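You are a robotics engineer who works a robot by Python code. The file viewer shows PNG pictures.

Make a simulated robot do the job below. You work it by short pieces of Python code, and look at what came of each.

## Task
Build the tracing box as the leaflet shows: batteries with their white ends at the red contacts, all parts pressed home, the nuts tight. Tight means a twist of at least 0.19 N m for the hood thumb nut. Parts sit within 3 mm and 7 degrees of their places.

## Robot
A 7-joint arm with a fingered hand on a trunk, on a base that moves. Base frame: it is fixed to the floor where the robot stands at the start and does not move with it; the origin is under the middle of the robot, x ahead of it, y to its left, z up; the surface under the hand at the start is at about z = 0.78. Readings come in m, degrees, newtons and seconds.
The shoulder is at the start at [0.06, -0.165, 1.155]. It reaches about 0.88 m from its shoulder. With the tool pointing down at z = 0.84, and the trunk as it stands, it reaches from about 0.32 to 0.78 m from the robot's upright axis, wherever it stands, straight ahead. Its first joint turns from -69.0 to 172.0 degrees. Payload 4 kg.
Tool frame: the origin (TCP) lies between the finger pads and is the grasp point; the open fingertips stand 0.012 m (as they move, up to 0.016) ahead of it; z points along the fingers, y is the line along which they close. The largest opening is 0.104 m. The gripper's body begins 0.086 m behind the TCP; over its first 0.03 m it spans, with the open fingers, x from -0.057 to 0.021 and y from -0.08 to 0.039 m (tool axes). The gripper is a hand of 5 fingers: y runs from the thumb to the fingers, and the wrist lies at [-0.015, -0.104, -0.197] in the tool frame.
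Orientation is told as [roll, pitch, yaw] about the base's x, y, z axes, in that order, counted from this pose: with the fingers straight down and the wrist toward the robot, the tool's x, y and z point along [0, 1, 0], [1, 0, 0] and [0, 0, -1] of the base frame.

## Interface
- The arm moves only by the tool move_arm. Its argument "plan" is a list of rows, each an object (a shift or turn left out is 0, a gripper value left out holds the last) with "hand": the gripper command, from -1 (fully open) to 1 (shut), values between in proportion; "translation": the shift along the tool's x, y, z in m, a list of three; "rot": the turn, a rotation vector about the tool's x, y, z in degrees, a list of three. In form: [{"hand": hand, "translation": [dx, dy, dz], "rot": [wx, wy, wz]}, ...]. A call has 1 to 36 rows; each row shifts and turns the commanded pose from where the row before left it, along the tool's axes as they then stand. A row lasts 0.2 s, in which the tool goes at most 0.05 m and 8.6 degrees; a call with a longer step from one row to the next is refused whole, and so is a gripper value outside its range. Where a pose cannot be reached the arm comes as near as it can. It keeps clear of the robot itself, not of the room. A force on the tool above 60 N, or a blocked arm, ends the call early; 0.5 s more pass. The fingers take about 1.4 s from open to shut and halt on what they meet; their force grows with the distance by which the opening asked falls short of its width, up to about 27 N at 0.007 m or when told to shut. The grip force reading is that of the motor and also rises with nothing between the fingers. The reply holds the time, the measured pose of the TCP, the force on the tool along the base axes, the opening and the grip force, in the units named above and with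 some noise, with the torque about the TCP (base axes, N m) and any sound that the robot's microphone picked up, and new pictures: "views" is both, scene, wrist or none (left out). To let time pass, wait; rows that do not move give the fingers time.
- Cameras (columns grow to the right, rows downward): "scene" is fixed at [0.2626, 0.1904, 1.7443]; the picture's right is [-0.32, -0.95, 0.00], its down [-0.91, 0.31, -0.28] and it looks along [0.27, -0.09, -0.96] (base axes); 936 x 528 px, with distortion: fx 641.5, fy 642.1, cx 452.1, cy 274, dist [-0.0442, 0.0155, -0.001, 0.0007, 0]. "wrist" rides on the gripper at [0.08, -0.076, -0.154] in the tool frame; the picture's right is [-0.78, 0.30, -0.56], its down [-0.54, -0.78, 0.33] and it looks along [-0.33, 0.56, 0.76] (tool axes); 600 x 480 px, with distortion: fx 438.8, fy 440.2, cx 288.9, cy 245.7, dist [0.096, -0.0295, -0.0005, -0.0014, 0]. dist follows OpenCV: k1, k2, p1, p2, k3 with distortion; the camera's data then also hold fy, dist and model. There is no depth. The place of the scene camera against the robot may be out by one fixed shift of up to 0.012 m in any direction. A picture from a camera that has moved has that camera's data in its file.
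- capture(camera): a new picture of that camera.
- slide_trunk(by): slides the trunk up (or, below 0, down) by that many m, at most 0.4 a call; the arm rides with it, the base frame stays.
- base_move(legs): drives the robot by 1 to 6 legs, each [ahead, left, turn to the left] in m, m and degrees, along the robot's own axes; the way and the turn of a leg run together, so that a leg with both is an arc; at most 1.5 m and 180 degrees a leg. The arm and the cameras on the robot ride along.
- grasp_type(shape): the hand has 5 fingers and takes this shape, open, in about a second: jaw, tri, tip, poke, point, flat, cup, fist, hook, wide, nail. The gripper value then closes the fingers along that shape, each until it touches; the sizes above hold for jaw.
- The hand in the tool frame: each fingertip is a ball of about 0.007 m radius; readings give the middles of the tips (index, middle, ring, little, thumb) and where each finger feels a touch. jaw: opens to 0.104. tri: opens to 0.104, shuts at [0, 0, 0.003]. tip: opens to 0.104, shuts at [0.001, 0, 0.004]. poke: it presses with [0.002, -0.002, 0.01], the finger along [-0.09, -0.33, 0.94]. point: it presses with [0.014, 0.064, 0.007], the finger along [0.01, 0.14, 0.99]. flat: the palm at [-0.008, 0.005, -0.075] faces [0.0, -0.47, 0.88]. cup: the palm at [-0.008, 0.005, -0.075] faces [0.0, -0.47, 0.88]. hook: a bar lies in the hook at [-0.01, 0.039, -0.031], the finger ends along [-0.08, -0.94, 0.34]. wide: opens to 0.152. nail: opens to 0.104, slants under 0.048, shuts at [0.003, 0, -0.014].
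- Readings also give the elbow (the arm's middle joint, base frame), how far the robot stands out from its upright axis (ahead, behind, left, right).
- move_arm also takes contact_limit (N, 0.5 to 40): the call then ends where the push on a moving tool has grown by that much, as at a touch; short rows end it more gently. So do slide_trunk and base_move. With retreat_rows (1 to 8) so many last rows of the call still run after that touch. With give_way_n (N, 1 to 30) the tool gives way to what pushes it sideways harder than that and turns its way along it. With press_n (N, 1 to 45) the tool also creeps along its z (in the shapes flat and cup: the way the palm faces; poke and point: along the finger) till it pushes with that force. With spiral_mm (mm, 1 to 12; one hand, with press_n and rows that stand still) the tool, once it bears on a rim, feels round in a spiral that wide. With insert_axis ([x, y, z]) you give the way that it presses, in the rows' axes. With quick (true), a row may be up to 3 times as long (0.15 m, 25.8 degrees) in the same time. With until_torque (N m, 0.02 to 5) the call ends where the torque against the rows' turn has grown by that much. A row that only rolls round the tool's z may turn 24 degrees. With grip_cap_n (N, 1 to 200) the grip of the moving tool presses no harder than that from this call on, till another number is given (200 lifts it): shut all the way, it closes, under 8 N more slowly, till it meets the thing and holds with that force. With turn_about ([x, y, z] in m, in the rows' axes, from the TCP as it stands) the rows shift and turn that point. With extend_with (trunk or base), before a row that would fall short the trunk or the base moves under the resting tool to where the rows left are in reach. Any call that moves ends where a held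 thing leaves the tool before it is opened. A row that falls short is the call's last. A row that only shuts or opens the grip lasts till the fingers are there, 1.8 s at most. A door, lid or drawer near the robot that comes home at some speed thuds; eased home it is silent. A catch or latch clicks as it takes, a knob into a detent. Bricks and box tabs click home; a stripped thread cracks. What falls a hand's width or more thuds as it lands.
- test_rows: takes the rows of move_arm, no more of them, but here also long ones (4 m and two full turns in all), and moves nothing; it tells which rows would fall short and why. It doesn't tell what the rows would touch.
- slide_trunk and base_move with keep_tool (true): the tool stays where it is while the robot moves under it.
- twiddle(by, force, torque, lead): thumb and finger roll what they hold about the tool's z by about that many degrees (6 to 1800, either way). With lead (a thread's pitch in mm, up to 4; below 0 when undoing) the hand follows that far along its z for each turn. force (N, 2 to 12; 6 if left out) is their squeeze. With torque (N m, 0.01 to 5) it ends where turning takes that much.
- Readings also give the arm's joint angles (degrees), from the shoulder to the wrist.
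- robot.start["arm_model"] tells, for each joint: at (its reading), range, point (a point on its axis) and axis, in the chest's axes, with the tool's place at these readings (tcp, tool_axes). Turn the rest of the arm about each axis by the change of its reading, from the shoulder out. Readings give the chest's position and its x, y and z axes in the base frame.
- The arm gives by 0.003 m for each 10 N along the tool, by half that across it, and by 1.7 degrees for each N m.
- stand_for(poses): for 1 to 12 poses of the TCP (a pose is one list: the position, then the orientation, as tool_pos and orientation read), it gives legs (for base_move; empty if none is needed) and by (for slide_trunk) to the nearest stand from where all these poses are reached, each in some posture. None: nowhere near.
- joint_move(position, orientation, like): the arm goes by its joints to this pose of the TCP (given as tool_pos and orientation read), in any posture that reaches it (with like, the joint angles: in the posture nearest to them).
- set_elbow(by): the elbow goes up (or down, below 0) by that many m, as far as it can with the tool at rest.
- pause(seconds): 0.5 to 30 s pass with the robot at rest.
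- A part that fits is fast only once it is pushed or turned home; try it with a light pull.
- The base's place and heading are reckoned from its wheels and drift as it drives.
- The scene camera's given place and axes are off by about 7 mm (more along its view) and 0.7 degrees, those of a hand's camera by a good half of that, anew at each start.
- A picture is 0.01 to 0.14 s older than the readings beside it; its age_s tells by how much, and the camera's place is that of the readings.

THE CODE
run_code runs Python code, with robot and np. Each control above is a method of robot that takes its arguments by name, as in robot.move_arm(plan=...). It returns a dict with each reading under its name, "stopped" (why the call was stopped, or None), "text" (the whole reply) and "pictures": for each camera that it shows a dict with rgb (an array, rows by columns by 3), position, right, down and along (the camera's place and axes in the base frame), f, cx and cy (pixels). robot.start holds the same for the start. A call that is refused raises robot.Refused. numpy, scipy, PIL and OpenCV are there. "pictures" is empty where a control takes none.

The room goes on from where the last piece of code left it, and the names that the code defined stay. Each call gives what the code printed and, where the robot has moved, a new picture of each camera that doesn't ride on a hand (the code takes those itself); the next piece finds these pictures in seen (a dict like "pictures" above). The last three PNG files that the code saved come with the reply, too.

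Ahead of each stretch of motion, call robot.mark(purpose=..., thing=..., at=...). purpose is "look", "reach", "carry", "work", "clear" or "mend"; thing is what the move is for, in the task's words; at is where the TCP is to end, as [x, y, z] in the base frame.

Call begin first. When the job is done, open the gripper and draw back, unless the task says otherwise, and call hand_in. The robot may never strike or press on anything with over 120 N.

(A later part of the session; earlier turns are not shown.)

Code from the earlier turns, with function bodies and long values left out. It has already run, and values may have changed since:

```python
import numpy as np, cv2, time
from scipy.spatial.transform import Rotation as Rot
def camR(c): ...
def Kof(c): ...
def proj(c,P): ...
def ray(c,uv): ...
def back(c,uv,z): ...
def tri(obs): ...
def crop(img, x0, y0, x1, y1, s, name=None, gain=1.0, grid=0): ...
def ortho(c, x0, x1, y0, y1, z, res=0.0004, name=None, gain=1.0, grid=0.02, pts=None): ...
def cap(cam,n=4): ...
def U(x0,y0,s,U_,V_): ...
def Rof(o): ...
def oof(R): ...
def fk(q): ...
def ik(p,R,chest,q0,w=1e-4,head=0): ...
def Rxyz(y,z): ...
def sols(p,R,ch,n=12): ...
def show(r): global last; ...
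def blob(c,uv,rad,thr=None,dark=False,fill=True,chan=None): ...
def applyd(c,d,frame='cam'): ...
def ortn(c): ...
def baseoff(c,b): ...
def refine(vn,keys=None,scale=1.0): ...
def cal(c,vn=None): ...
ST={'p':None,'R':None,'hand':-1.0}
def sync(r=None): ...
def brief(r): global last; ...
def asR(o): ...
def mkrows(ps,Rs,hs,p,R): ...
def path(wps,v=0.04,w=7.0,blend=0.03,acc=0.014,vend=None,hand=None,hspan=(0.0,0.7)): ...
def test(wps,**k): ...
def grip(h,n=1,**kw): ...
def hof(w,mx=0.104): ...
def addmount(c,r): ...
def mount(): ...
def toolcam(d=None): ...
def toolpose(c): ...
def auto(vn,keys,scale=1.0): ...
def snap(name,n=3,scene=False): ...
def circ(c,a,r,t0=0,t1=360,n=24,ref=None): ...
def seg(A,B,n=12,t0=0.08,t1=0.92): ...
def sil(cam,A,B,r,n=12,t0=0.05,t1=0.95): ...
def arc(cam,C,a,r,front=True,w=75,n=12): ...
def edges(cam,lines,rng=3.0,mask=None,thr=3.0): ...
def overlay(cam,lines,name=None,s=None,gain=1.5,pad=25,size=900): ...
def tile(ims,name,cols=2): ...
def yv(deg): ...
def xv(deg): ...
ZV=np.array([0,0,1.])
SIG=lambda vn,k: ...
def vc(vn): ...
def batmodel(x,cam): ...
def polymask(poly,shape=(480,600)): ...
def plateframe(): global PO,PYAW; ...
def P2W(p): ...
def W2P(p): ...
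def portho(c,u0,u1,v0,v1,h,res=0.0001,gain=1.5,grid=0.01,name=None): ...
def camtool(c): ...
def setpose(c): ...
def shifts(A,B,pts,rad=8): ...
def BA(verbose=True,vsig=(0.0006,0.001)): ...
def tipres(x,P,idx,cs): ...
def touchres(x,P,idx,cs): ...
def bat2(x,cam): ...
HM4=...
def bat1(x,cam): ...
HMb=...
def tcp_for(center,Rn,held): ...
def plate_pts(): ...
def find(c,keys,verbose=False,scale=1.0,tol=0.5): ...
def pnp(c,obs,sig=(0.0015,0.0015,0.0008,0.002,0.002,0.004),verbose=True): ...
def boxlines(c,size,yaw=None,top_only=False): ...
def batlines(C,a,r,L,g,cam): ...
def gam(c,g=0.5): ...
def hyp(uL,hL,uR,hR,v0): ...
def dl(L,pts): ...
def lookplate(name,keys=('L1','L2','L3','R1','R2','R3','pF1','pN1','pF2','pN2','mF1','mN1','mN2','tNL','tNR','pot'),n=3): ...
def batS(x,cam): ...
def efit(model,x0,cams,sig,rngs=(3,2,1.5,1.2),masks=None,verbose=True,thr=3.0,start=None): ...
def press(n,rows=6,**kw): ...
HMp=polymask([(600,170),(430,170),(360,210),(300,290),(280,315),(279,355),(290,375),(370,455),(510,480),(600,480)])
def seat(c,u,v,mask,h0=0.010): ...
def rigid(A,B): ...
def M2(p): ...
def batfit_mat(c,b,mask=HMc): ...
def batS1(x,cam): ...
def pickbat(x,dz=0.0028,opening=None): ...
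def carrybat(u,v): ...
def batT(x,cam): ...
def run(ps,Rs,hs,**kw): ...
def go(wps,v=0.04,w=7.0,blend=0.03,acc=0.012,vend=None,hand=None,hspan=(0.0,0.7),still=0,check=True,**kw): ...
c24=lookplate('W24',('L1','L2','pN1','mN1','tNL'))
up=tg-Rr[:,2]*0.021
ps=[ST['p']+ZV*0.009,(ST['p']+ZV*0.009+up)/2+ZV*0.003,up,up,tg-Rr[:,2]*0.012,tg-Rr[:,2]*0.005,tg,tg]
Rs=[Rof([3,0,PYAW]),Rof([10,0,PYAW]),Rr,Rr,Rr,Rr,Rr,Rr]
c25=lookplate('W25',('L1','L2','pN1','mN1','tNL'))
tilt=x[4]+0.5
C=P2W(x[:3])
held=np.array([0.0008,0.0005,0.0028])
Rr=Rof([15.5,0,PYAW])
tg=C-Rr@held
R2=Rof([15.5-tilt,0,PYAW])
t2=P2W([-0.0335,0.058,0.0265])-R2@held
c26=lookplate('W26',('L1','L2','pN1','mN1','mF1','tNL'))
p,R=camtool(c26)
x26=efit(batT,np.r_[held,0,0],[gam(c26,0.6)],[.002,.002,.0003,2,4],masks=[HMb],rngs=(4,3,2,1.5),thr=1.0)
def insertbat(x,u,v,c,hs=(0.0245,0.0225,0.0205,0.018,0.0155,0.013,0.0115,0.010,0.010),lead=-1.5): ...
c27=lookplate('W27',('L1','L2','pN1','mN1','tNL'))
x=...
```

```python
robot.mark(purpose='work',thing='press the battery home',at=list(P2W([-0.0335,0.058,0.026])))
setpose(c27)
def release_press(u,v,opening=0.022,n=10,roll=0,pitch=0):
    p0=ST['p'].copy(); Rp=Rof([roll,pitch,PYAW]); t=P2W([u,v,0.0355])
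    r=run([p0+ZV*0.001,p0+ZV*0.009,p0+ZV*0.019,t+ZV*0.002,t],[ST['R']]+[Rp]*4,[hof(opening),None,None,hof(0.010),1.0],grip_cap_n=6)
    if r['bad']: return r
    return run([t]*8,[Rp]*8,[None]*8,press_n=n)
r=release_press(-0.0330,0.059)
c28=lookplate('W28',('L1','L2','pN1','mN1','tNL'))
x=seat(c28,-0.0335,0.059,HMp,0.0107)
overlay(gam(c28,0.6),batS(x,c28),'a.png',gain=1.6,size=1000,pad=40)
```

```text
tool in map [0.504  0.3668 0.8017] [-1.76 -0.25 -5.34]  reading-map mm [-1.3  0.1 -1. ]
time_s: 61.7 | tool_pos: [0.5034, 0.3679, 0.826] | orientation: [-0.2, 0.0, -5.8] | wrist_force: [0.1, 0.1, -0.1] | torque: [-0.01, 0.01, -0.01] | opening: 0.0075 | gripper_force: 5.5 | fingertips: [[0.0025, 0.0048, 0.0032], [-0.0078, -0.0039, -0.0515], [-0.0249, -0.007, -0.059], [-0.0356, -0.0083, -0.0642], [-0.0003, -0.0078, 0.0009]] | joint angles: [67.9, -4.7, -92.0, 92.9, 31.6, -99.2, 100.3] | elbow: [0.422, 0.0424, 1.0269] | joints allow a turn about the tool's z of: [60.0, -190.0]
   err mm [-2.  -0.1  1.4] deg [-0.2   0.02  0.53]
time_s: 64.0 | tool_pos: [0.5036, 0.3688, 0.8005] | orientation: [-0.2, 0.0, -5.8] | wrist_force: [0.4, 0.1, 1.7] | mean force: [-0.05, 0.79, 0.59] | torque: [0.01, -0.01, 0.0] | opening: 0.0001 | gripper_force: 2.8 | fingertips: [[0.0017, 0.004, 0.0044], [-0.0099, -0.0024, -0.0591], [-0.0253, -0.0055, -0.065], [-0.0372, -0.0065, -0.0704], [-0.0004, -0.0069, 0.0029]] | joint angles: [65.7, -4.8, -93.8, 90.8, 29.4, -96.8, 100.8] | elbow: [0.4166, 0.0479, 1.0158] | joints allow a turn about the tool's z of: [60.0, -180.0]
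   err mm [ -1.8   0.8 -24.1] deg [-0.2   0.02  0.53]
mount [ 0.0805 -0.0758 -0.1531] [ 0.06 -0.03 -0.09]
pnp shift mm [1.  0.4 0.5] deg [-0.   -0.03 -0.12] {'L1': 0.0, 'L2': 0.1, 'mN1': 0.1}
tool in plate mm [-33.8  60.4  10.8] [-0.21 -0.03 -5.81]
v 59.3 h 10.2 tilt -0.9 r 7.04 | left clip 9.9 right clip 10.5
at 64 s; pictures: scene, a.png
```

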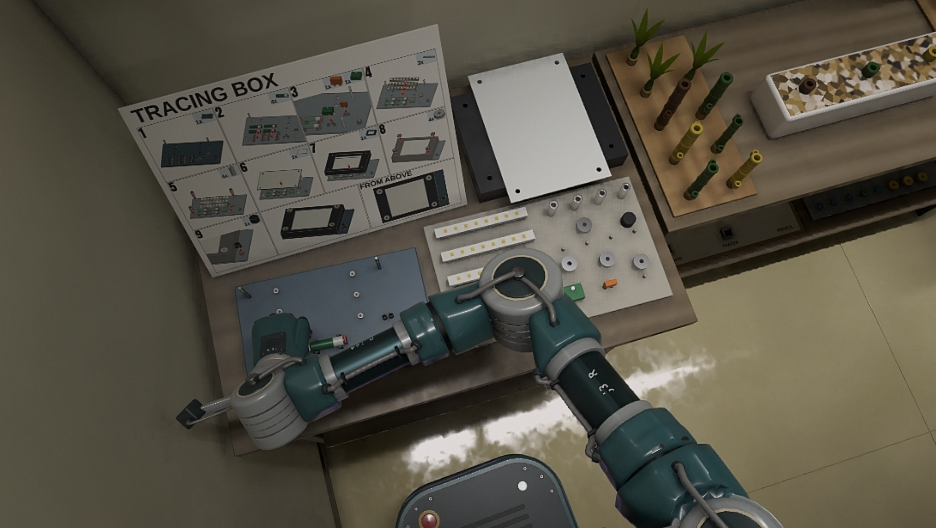

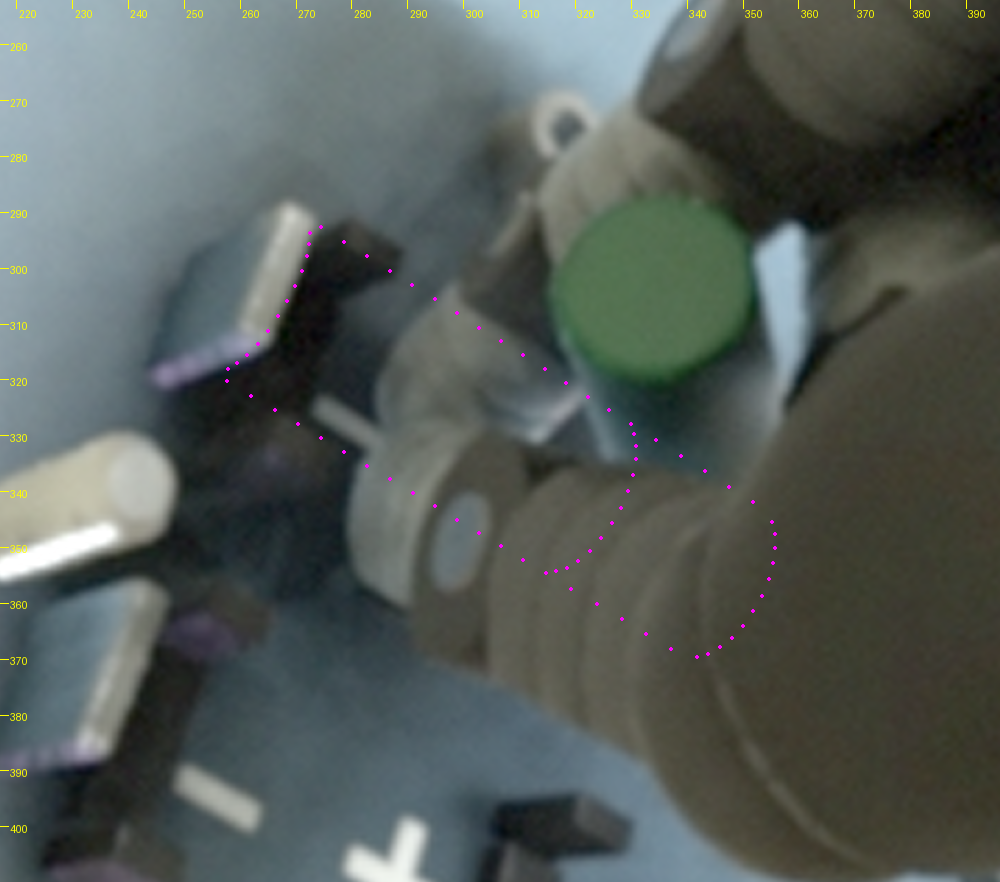

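```python
c28b=dict(c28); c28b['rgb']=cap('wrist',8)['rgb']; p,R=camtool(c28)
def batF(x,cam):
    A=P2W(x[:3]); a=Rot.from_euler('z',PYAW+x[3],degrees=True).apply(Rot.from_euler('x',x[4],degrees=True).apply([0,1,0]))
    return [circ(A,a,0.0072,0,350,30)]+sil(cam,A,A-a*0.02,0.0072,n=8)
A0=W2P(p+R@np.array([0,0.005,-0.027]))
x=efit(batF,np.r_[A0,0,45],[gam(c28b,0.6)],[.004,.004,.004,15,15],rngs=(4,3,2,1.5),thr=1.0)
a=Rot.from_euler('z',PYAW+x[3],degrees=True).apply(Rot.from_euler('x',x[4],degrees=True).apply([0,1,0]))
print('top',x[:3],'bottom',W2P(P2W(x[:3])-a*0.049),'tool',R.T@(P2W(x[:3])-p),R.T@(P2W(x[:3])-a*0.049-p))
overlay(gam(c28b,0.5),batF(x,c28),'a.png',gain=1.6,size=1300,pad=100)
S28=cap('scene',4); crop(S28['rgb'],230,295,370,400,10,'b.png',gain=1.8,grid=10)
```

```text
efit n [27] med px 0.30 [-2.94000e-02  6.21000e-02  3.94000e-02 -1.08701e+01  5.48480e+01]
top [-0.02936728  0.06212656  0.03937866] bottom [-0.03468753  0.03442116 -0.00068512] tool [ 0.00155034  0.00443728 -0.02859008] [-0.02595856 -0.00115377  0.0115721 ]
at 64 s; pictures: a.png, b.png
```

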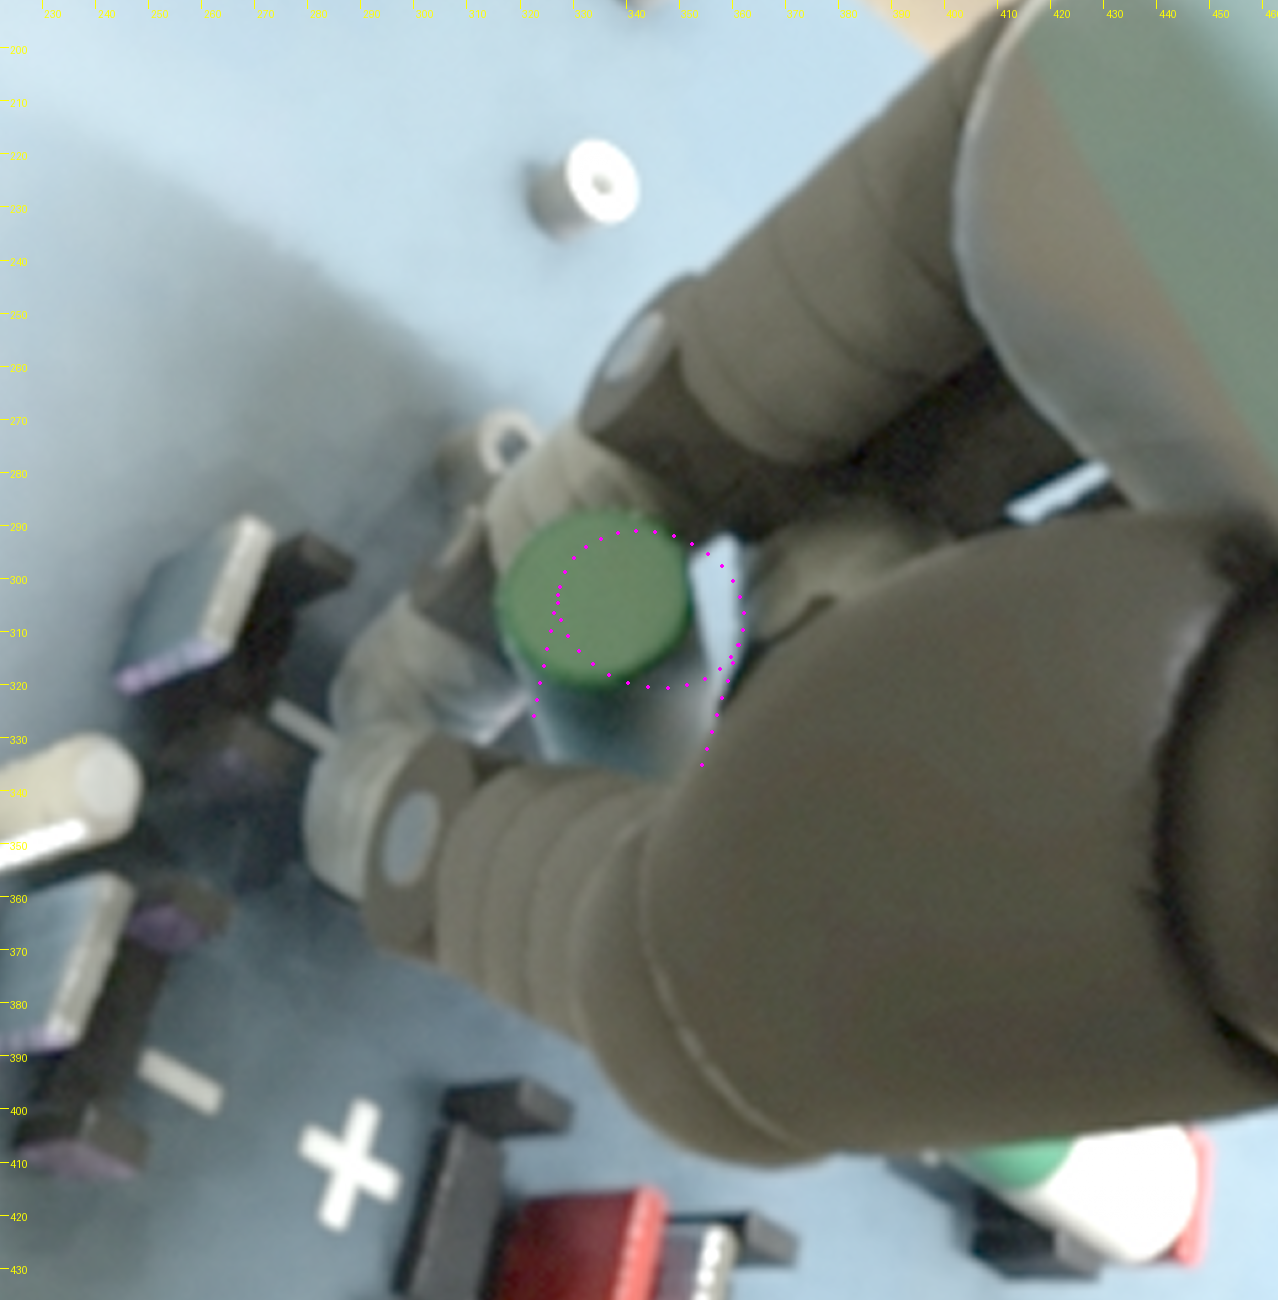

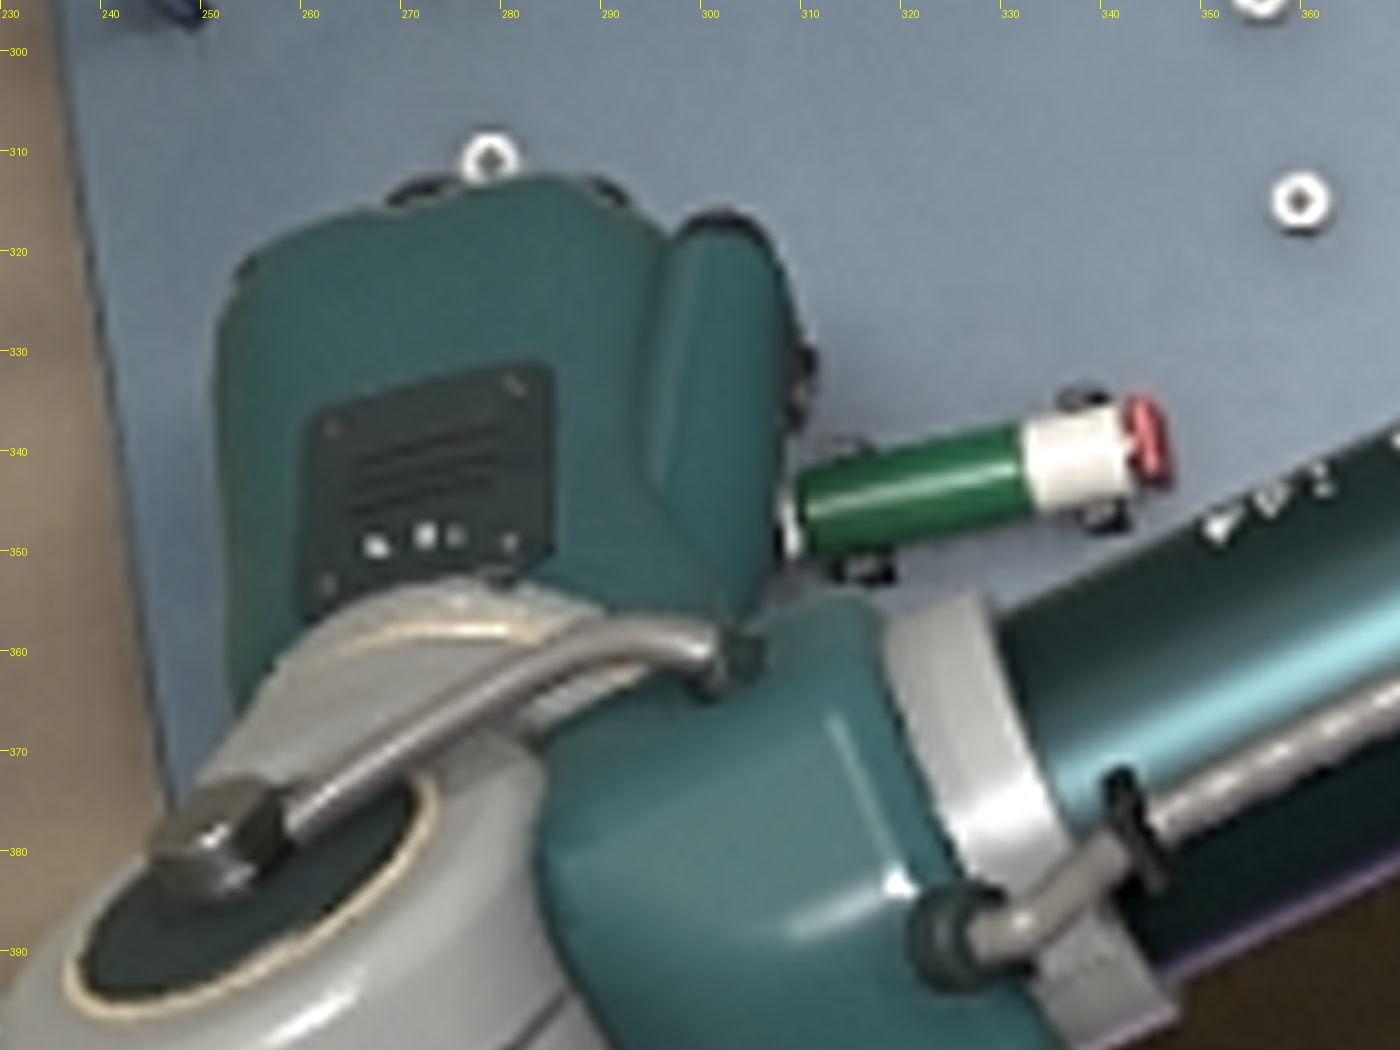

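```python
A=c28['position']+ray(c28,(334,303.3))[0]*0.181
print(W2P(A))
best=None
for yw,tl in((0,45),(-30,50),(-45,55),(-20,35)):
    x=efit(batF,np.r_[W2P(A),yw,tl],[gam(c28b,0.6)],[.004,.004,.004,25,25],rngs=(3,2,1.5),thr=1.0)
    a=Rot.from_euler('z',PYAW+x[3],degrees=True).apply(Rot.from_euler('x',x[4],degrees=True).apply([0,1,0]))
    print('top',x[:3].round(4),'bottom',W2P(P2W(x[:3])-a*0.049).round(4),'tool',(R.T@(P2W(x[:3])-p)).round(4),(R.T@(P2W(x[:3])-a*0.049-p)).round(4))
    if yw==-30: xx=x
overlay(gam(c28b,0.5),batF(xx,c28),'a.png',gain=1.6,size=1000,pad=30)
```

```text
[-0.03132481  0.06728049  0.0392443 ]
efit n [42] med px 0.24 [-3.44000e-02  7.07000e-02  4.41000e-02 -9.02500e-01  4.01933e+01]
top [-0.0344  0.0707  0.0441] bottom [-0.035   0.0333  0.0124] tool [ 0.0102 -0.0005 -0.0333] [-0.0271 -0.0014 -0.0016]
efit n [40] med px 0.59 [-3.33000e-02  6.99000e-02  4.30000e-02 -4.25060e+00  4.92222e+01]
top [-0.0333  0.0699  0.043 ] bottom [-0.0357  0.038   0.0059] tool [ 0.0093  0.0006 -0.0323] [-0.0224 -0.0021  0.005 ]
efit n [36] med px 0.36 [-3.0400e-02  6.6800e-02  3.7400e-02 -7.1463e+00  5.5634e+01]
top [-0.0304  0.0668  0.0374] bottom [-0.0338  0.0393 -0.003 ] tool [ 0.0062  0.0034 -0.0266] [-0.021  -0.0003  0.0139]
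efit n [41] med px 0.27 [-3.4400e-02  7.0700e-02  4.4100e-02 -1.3747e+00  4.0195e+01]
top [-0.0344  0.0707  0.0441] bottom [-0.0353  0.0333  0.0125] tool [ 0.0102 -0.0005 -0.0333] [-0.0271 -0.0017 -0.0016]
at 64 s; pictures: a.png
```

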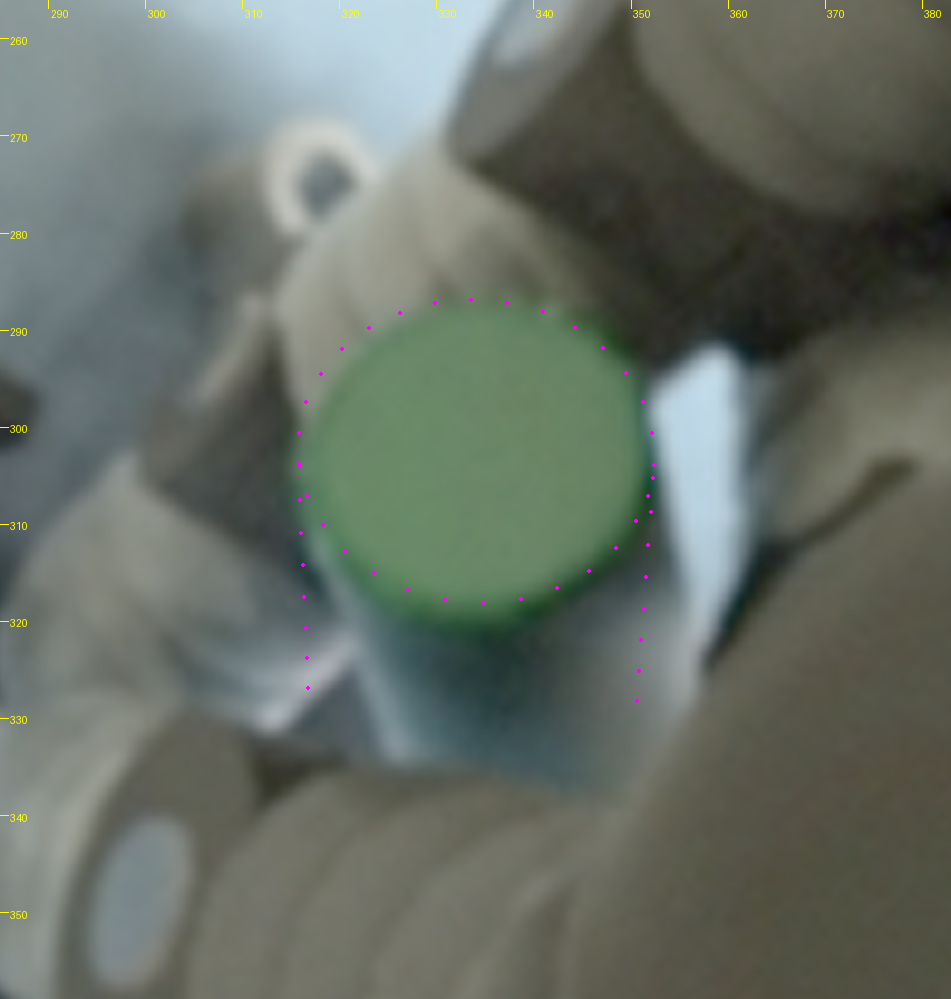

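```python
robot.mark(purpose='mend',thing='battery (let it sink back into the holder)',at=list(P2W([-0.0338,0.058,0.014])))
setpose(c28); p0=ST['p']+ZV*0.003-yv(PYAW)*0.002
ws=[0.004,0.008,0.011,0.014,0.017,0.020,0.023,0.026,None,None]
r=run([p0]*len(ws),[ST['R']]*len(ws),[None if w is None else hof(w) for w in ws])
c29=lookplate('W29',('L1','L2','pN1','mN1','tNL'))
crop(gam(c29,0.6)['rgb'],210,240,400,420,6,'a.png',gain=1.6,grid=10)
```

```text
tool in map [0.5048 0.3695 0.7999] [-0.21 -0.03 -5.81]  reading-map mm [-1.2 -0.7  0.6]
time_s: 66.9 | tool_pos: [0.5033, 0.3668, 0.8014] | orientation: [-0.2, 0.0, -5.8] | wrist_force: [0.6, 0.3, 0.5] | mean force: [0.0, 0.03, 0.03] | torque: [0.01, 0.0, 0.04] | opening: 0.0255 | gripper_force: 0.1 | fingertips: [[0.0004, 0.0196, 0.0041], [-0.0099, -0.0042, -0.0473], [-0.0251, -0.0064, -0.0548], [-0.0359, -0.0074, -0.0627], [0.0004, -0.0208, 0.0035]] | joint angles: [65.8, -4.4, -93.7, 91.5, 29.5, -97.1, 100.7] | elbow: [0.4181, 0.0457, 1.0128] | joints allow a turn about the tool's z of: [60.0, -190.0]
   err mm [-1.3 -0.8 -1.5] deg [0.01 0.03 0.01]
mount [ 0.0796 -0.0755 -0.1536] [-0.02 -0.03 -0.01]
pnp shift mm [1.  0.7 0.6] deg [-0.   -0.03  0.01] {'L1': 0.1, 'L2': 0.1, 'mN1': 0.1}
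tool in plate mm [-33.8  57.8  12.3] [-0.19  0.01 -5.78]
at 67 s; pictures: scene, a.png
```

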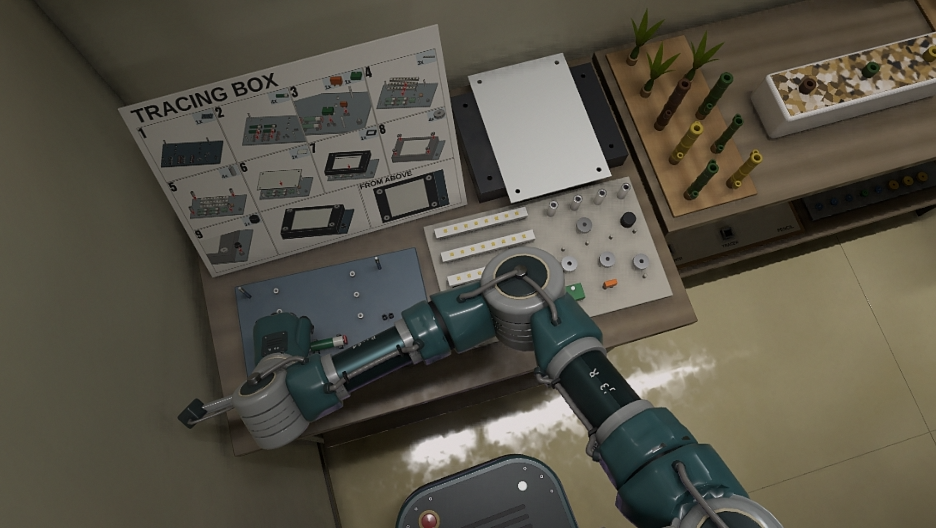

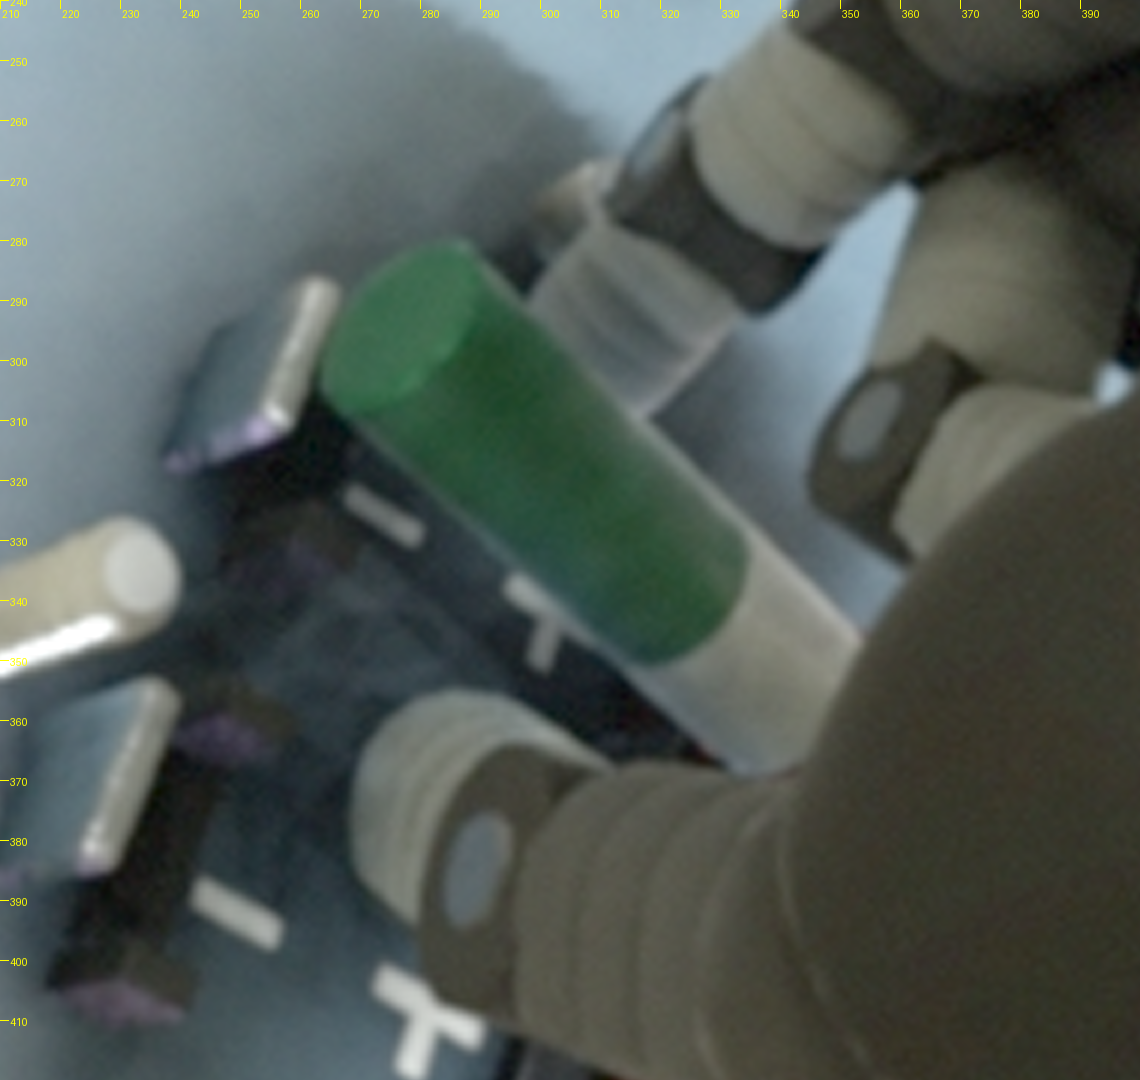

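```python
x=efit(batS,[-0.0335,0.058,0.015,0,14,0.0074,0.049],[gam(c29,0.6)],[.0001,.001,.003,.1,8,.0003,.0003],masks=[HM4],rngs=(4,3,2,1.5),thr=1.0)
setpose(c29); tilt=x[4]
C=P2W(x[:3]); held=np.array([0.0008,0.0005,0.0030]); Rr=Rof([15.0,0,PYAW]); tg=C-Rr@held
p0=ST['p']
r=run([(p0*2+tg)/3,(p0+tg*2)/3,tg,tg],[Rof([5,0,PYAW]),Rof([10,0,PYAW]),Rr,Rr],[None]*4)
c30=lookplate('W30',('L1','L2','pN1','mN1','tNL'),n=2)
x=efit(batS,x,[gam(c30,0.6)],[.0001,.001,.001,.1,3,.0003,.0003],masks=[HM4],rngs=(3,2,1.5),thr=1.0)
p,R=camtool(c30); print('battery in tool',R.T@(P2W(x[:3])-p))
overlay(gam(c30,0.6),batS(x,c30),'a.png',gain=1.6,size=900,pad=40)
```

```text
efit n [40] med px 0.20 [-3.35000e-02  5.89000e-02  1.79000e-02 -5.40000e-03  1.72783e+01
  7.50000e-03  4.90000e-02]
tool in map [0.5045 0.367  0.8014] [-0.19  0.01 -5.78]  reading-map mm [-1.2 -0.2  0. ]
time_s: 68.1 | tool_pos: [0.5039, 0.3642, 0.812] | orientation: [15.0, 0.3, -6.6] | wrist_force: [0.3, -0.5, 0.2] | torque: [0.02, 0.02, 0.03] | opening: 0.0255 | gripper_force: 0.1 | fingertips: [[0.0004, 0.0196, 0.0041], [-0.0099, -0.0042, -0.0473], [-0.0251, -0.0064, -0.0548], [-0.0359, -0.0074, -0.0627], [0.0004, -0.0208, 0.0035]] | joint angles: [62.1, 4.4, -90.7, 101.5, 23.0, -88.5, 108.0] | elbow: [0.4093, -0.0069, 0.994] | joints allow a turn about the tool's z of: [90.0, -200.0]
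   err mm [-0.4 -2.3  2.4] deg [ 0.03  0.3  -0.27]
mount [ 0.0793 -0.0777 -0.1531] [ 0.05 -0.08  0.01]
pnp shift mm [1.6 0.7 0.7] deg [-0.05  0.03  0.08] {'L1': 0.1, 'L2': 0.0, 'mN1': 0.4, 'tNL': 0.2}
tool in plate mm [-34.4  55.6  22.3] [15.02  0.31 -6.48]
efit n [48] med px 0.46 [-3.35000e-02  5.85000e-02  1.75000e-02 -2.73000e-02  1.44151e+01
  7.40000e-03  4.93000e-02]
battery in tool [0.00150812 0.00089561 0.00536589]
at 68 s; pictures: scene, a.png
```

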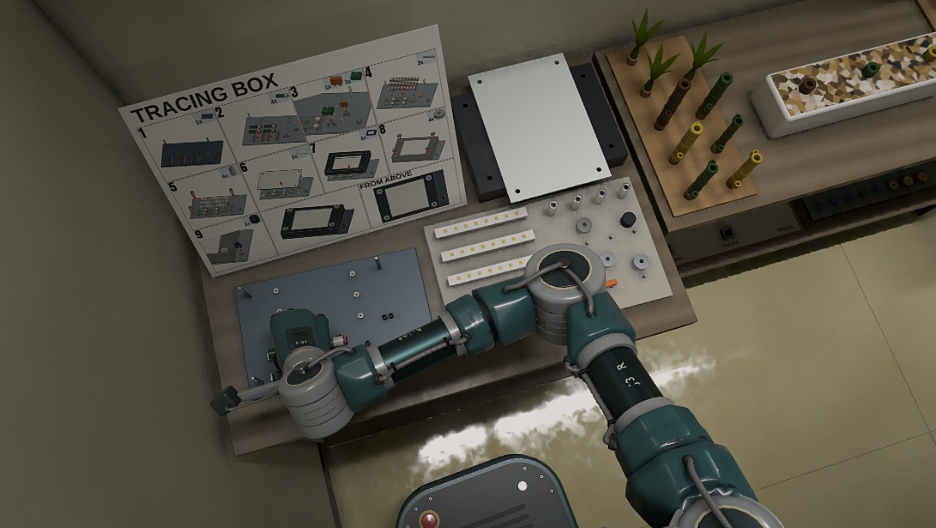

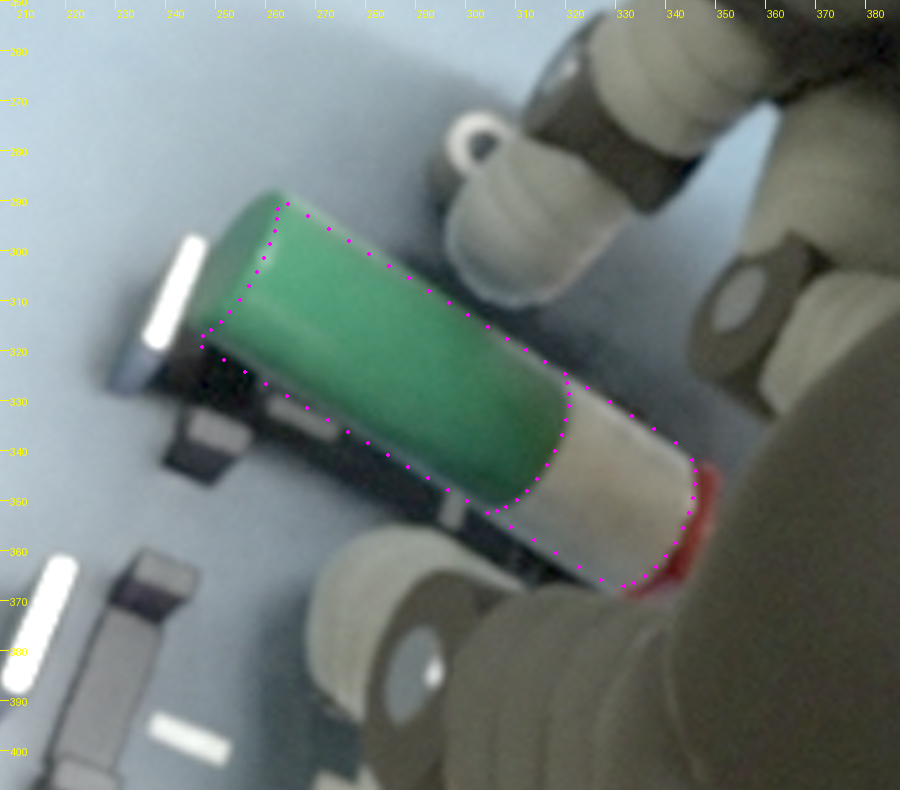

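```python
setpose(c30); tilt=14.6
C=P2W([-0.0329,0.0580,0.0160]); held=np.array([0.0008,0.0005,0.0030]); Rr=Rof([15.0,0.2,PYAW]); tg=C-Rr@held
r=run([tg,tg,tg],[Rr]*3,[None,None,1.0],grip_cap_n=5.5)
R2=Rof([15.0-tilt,0,PYAW]); t2=P2W([-0.0335,0.058,0.0265])-R2@held
r=run([tg+ZV*0.003,tg+ZV*0.007,(tg+ZV*0.011+t2)/2,t2,t2],[Rr,Rof([15-tilt*0.3,0,PYAW]),Rof([15-tilt*0.7,0,PYAW]),R2,R2],[None]*5)
c31=lookplate('W31',('L1','L2','pN1','mN1','mF1','tNL'))
p,R=camtool(c31)
x31=efit(batT,np.r_[held,0,0],[gam(c31,0.6)],[.002,.002,.0003,2,4],masks=[HMb],rngs=(4,3,2,1.5),thr=1.0)
print(W2P(p+R@x31[:3]))
overlay(gam(c31,0.6),batT(x31,c31),'a.png',gain=1.5,size=1000,pad=50)
```

```text
tool in map [0.5037 0.3648 0.8114] [15.02  0.31 -6.48]  reading-map mm [ 0.2 -0.6  0.6]
time_s: 70.1 | tool_pos: [0.5038, 0.3657, 0.8069] | orientation: [15.0, 0.3, -6.6] | wrist_force: [0.0, 0.0, 0.5] | mean force: [0.13, 0.14, -0.03] | torque: [-0.02, -0.02, 0.03] | opening: 0.0093 | gripper_force: 5.9 | fingertips: [[0.0, 0.0102, 0.005], [-0.0076, -0.0034, -0.0527], [-0.0247, -0.0076, -0.0605], [-0.0356, -0.0068, -0.0663], [-0.0005, -0.0146, 0.0021]] | touch: [[0.0001, 0.0054, 0.0024], -, -, -, [0.0001, -0.0081, 0.0025]] | joint angles: [61.8, 4.2, -90.9, 100.7, 22.7, -88.0, 107.9] | elbow: [0.4109, -0.0076, 0.9925] | joints allow a turn about the tool's z of: [90.0, -190.0]
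   err mm [-1.   0.2 -0.9] deg [ 0.01  0.1  -0.27]
time_s: 71.5 | tool_pos: [0.5041, 0.3681, 0.8171] | orientation: [0.4, -0.3, -6.4] | wrist_force: [-0.7, 0.3, -0.1] | torque: [-0.02, 0.02, 0.02] | opening: 0.0093 | gripper_force: 5.4 | fingertips: [[0.0, 0.0102, 0.005], [-0.0087, -0.0021, -0.0581], [-0.0247, -0.0049, -0.0646], [-0.0378, -0.0049, -0.0699], [-0.0005, -0.0146, 0.0021]] | touch: [[0.0014, 0.0057, 0.0023], -, -, -, [-0.0004, -0.0076, 0.0022]] | joint angles: [66.6, -4.3, -92.0, 92.9, 29.9, -99.0, 101.0] | elbow: [0.4189, 0.0444, 1.0193] | joints allow a turn about the tool's z of: [60.0, -190.0]
   err mm [-0.2  1.8 -1.5] deg [-0.03 -0.3  -0.07]
mount [ 0.0793 -0.0744 -0.1547] [ 0.   -0.03  0.13]
pnp shift mm [-0.6  0.5 -0.1] deg [ 0.   -0.02 -0.05] {'L1': 0.1, 'L2': 0.1, 'pN1': 0.2, 'mN1': 0.1, 'mF1': 0.3, 'tNL': 0.1}
tool in plate mm [-33.5  58.6  28.4] [ 0.5  -0.35 -6.53]
efit n [47] med px 0.40 [ 0.0007 -0.0007  0.0029  0.0296 -0.2281]
[-0.0342094   0.05933174  0.02548048]
at 71 s; pictures: scene, a.png
```

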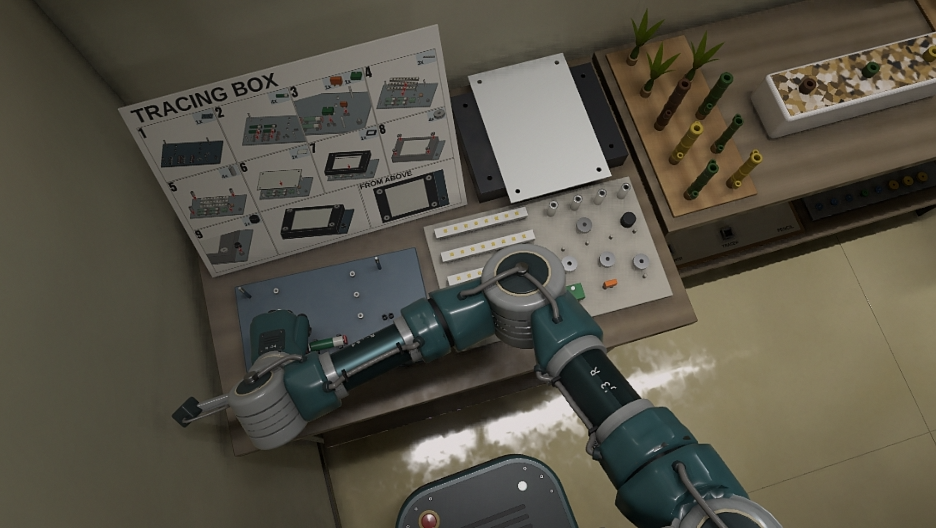

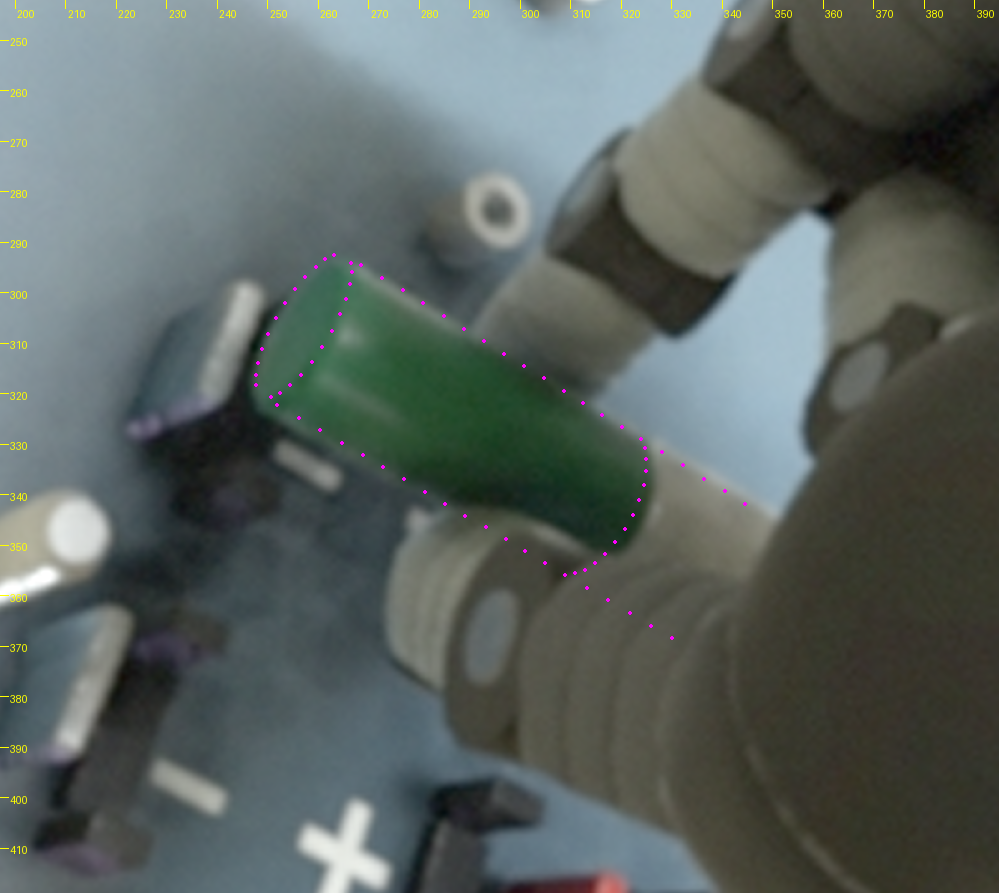

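```python
setpose(c31)
xx=x31.copy(); xx[:3]=[0.0014,-0.0014,0.0015]; xx[3]=-1.0
r=insertbat(xx,-0.0335,0.0584,c31,hs=(0.026,0.0245,0.0225,0.0205,0.018,0.0155,0.0135,0.0135))
c32=lookplate('W32',('L1','L2','pN1','mN1','tNL'))
x=efit(batS,[-0.0335,0.058,0.014,0,0,0.0074,0.049],[gam(c32,0.6)],[.0001,.001,.003,.1,8,.0003,.0003],masks=[HMb],rngs=(5,3,2,1.5),thr=1.0)
overlay(gam(c32,0.6),batS(x,c32),'a.png',gain=1.6,size=1000,pad=40)
```

```text
tool in map [0.5049 0.3677 0.8175] [ 0.5  -0.35 -6.53]  reading-map mm [-0.8  0.4 -0.4]
time_s: 73.3 | tool_pos: [0.5059, 0.366, 0.8051] | orientation: [-1.7, -0.4, -6.5] | wrist_force: [-1.7, -1.1, 2.1] | torque: [-0.02, 0.01, 0.03] | opening: 0.0108 | gripper_force: 5.4 | fingertips: [[0.0, 0.0102, 0.005], [-0.0087, -0.0021, -0.0581], [-0.0247, -0.0049, -0.0646], [-0.0378, -0.0049, -0.0699], [-0.0005, -0.0146, 0.0021]] | touch: [[0.0009, 0.0048, 0.003], -, -, -, [0.0007, -0.0081, 0.0022]] | joint angles: [65.8, -5.3, -93.2, 90.3, 29.4, -98.7, 99.9] | elbow: [0.4191, 0.0502, 1.0114] | joints allow a turn about the tool's z of: [60.0, -180.0]
   err mm [-0.2  0.   1. ] deg [ 0.02 -0.05  0.13]
mount [ 0.08   -0.0777 -0.1546] [ 0.04 -0.19  0.03]
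pnp shift mm [ 2.5 -0.  -0.2] deg [ 0.    0.   -0.07] {'L1': 0.1, 'L2': 0.2, 'mN1': 0.1}
tool in plate mm [-31.7  57.7  15.9] [-1.53 -0.34 -6.52]
efit n [41] med px 0.35 [-0.0335  0.0576  0.0148 -0.0149 -0.7521  0.0075  0.049 ]
at 73 s; pictures: scene, a.png
```

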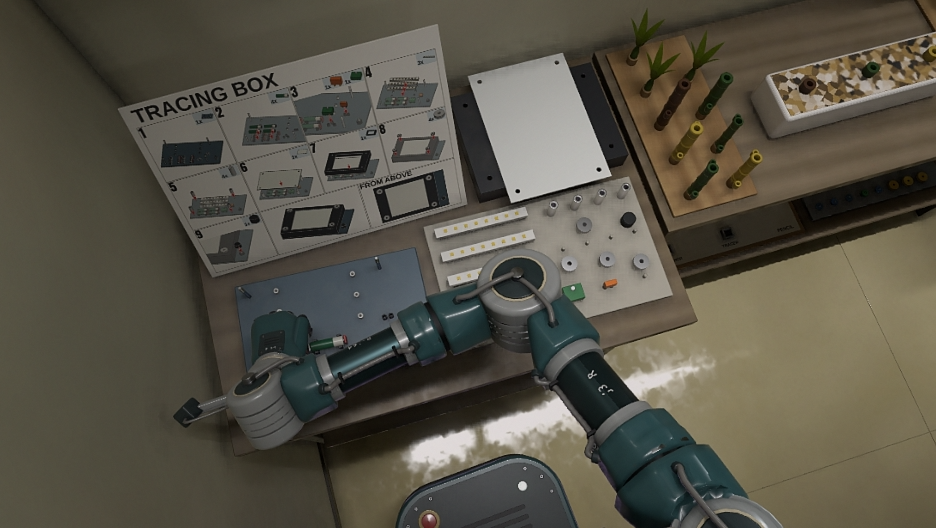

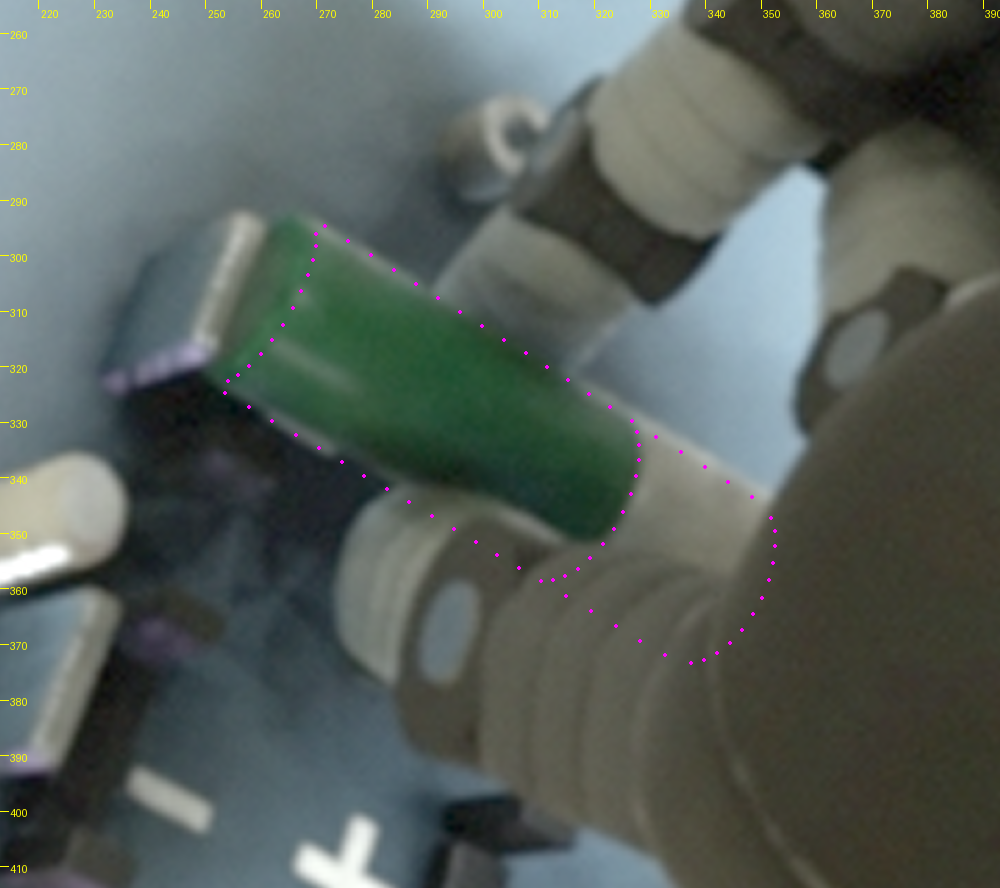

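```python
robot.mark(purpose='work',thing='press the battery home',at=list(P2W([-0.0335,0.058,0.026])))
setpose(c32)
def release(opening,rows=3,shift=np.zeros(3)):
    t=ST['p']+shift
    return run([t]*rows,[ST['R']]*rows,[hof(opening)]+[None]*(rows-1))
def press_from_above(u,v,n=10,roll=0,pitch=0,h=0.0350):
    p0=ST['p'].copy(); Rp=Rof([roll,pitch,PYAW]); t=P2W([u,v,h]); top=max(t[2]+0.001,p0[2])
    m=p0.copy(); m[2]=top
    r=run([p0+(m-p0)*0.3,p0+(m-p0)*0.75,(m+t)/2,t,t],[ST['R'],ST['R']]+[Rp]*3,[None,None,None,None,1.0],grip_cap_n=6)
    if r['bad']: return r
    return run([t]*7,[Rp]*7,[None]*7,press_n=n)
r=release(0.024,shift=-xv(PYAW)*0.001)
if r['fingertips'][0][1]-r['fingertips'][4][1]>0.034:
    r=press_from_above(-0.0330,0.059)
c33=lookplate('W33',('L1','L2','pN1','mN1','tNL'))
x=seat(c33,-0.0335,0.059,HMp,0.0107)
overlay(gam(c33,0.6),batS(x,c33),'a.png',gain=1.6,size=1000,pad=40)
```

```text
tool in map [0.5066 0.3666 0.805 ] [-1.53 -0.34 -6.52]  reading-map mm [-0.7 -0.6  0.1]
time_s: 75.3 | tool_pos: [0.5044, 0.3668, 0.8039] | orientation: [-1.6, -0.3, -6.4] | wrist_force: [0.5, 0.5, 0.4] | mean force: [-0.02, 0.1, 0.1] | torque: [0.01, 0.02, 0.01] | opening: 0.0238 | gripper_force: 0.1 | fingertips: [[-0.0005, 0.019, 0.004], [-0.0084, -0.0035, -0.0478], [-0.0254, -0.0075, -0.0566], [-0.0374, -0.0085, -0.062], [0.0001, -0.0201, 0.003]] | joint angles: [66.4, -5.4, -94.0, 90.4, 30.1, -98.4, 100.8] | elbow: [0.42, 0.0504, 1.0158] | joints allow a turn about the tool's z of: [60.0, -180.0]
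   err mm [-1.2  0.1 -1.1] deg [-0.07  0.05  0.12]
time_s: 78.0 | tool_pos: [0.5054, 0.3675, 0.8237] | orientation: [-0.2, 0.2, -6.4] | wrist_force: [-1.1, 0.0, -0.4] | torque: [0.03, -0.01, 0.01] | opening: 0.0 | gripper_force: 6.1 | fingertips: [[0.0017, 0.0037, 0.0042], [-0.0092, -0.0047, -0.0473], [-0.0254, -0.0075, -0.0566], [-0.0372, -0.0076, -0.0611], [-0.0006, -0.008, 0.0026]] | joint angles: [67.4, -4.7, -91.6, 92.4, 31.3, -99.5, 100.3] | elbow: [0.4196, 0.0456, 1.0233] | joints allow a turn about the tool's z of: [60.0, -190.0]
   err mm [-0.  -0.5 -0.4] deg [-0.18  0.22 -0.07]
time_s: 79.9 | tool_pos: [0.5054, 0.3685, 0.8154] | orientation: [0.2, -0.1, -6.3] | wrist_force: [-0.2, 0.3, 10.0] | mean force: [-0.26, 0.42, 5.87] | torque: [0.03, 0.02, 0.02] | opening: 0.0 | gripper_force: 4.9 | fingertips: [[0.002, 0.0022, 0.0031], [-0.0089, -0.003, -0.0544], [-0.0255, -0.0055, -0.0626], [-0.0368, -0.0055, -0.0678], [0.0, -0.0078, 0.0036]] | joint angles: [66.6, -4.7, -92.1, 91.7, 30.3, -98.5, 100.4] | elbow: [0.4205, 0.0461, 1.0173] | joints allow a turn about the tool's z of: [60.0, -190.0]
   err mm [-0.   0.5 -8.7] deg [ 0.19 -0.12  0.03]
mount [ 0.0801 -0.0752 -0.1539] [-0.13  0.14  0.01]
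pnp shift mm [0.7 1.  0.4] deg [ 0.1   0.04 -0.04] {'L1': 0.1, 'L2': 0.0, 'pN1': 0.1, 'mN1': 0.8, 'tNL': 1.4}
tool in plate mm [-32.1  60.   26.6] [ 0.16 -0.03 -6.46]
v 59.2 h 12.0 tilt -5.4 r 7.49 | left clip 10.3 right clip 13.6
at 80 s; pictures: scene, a.png
```

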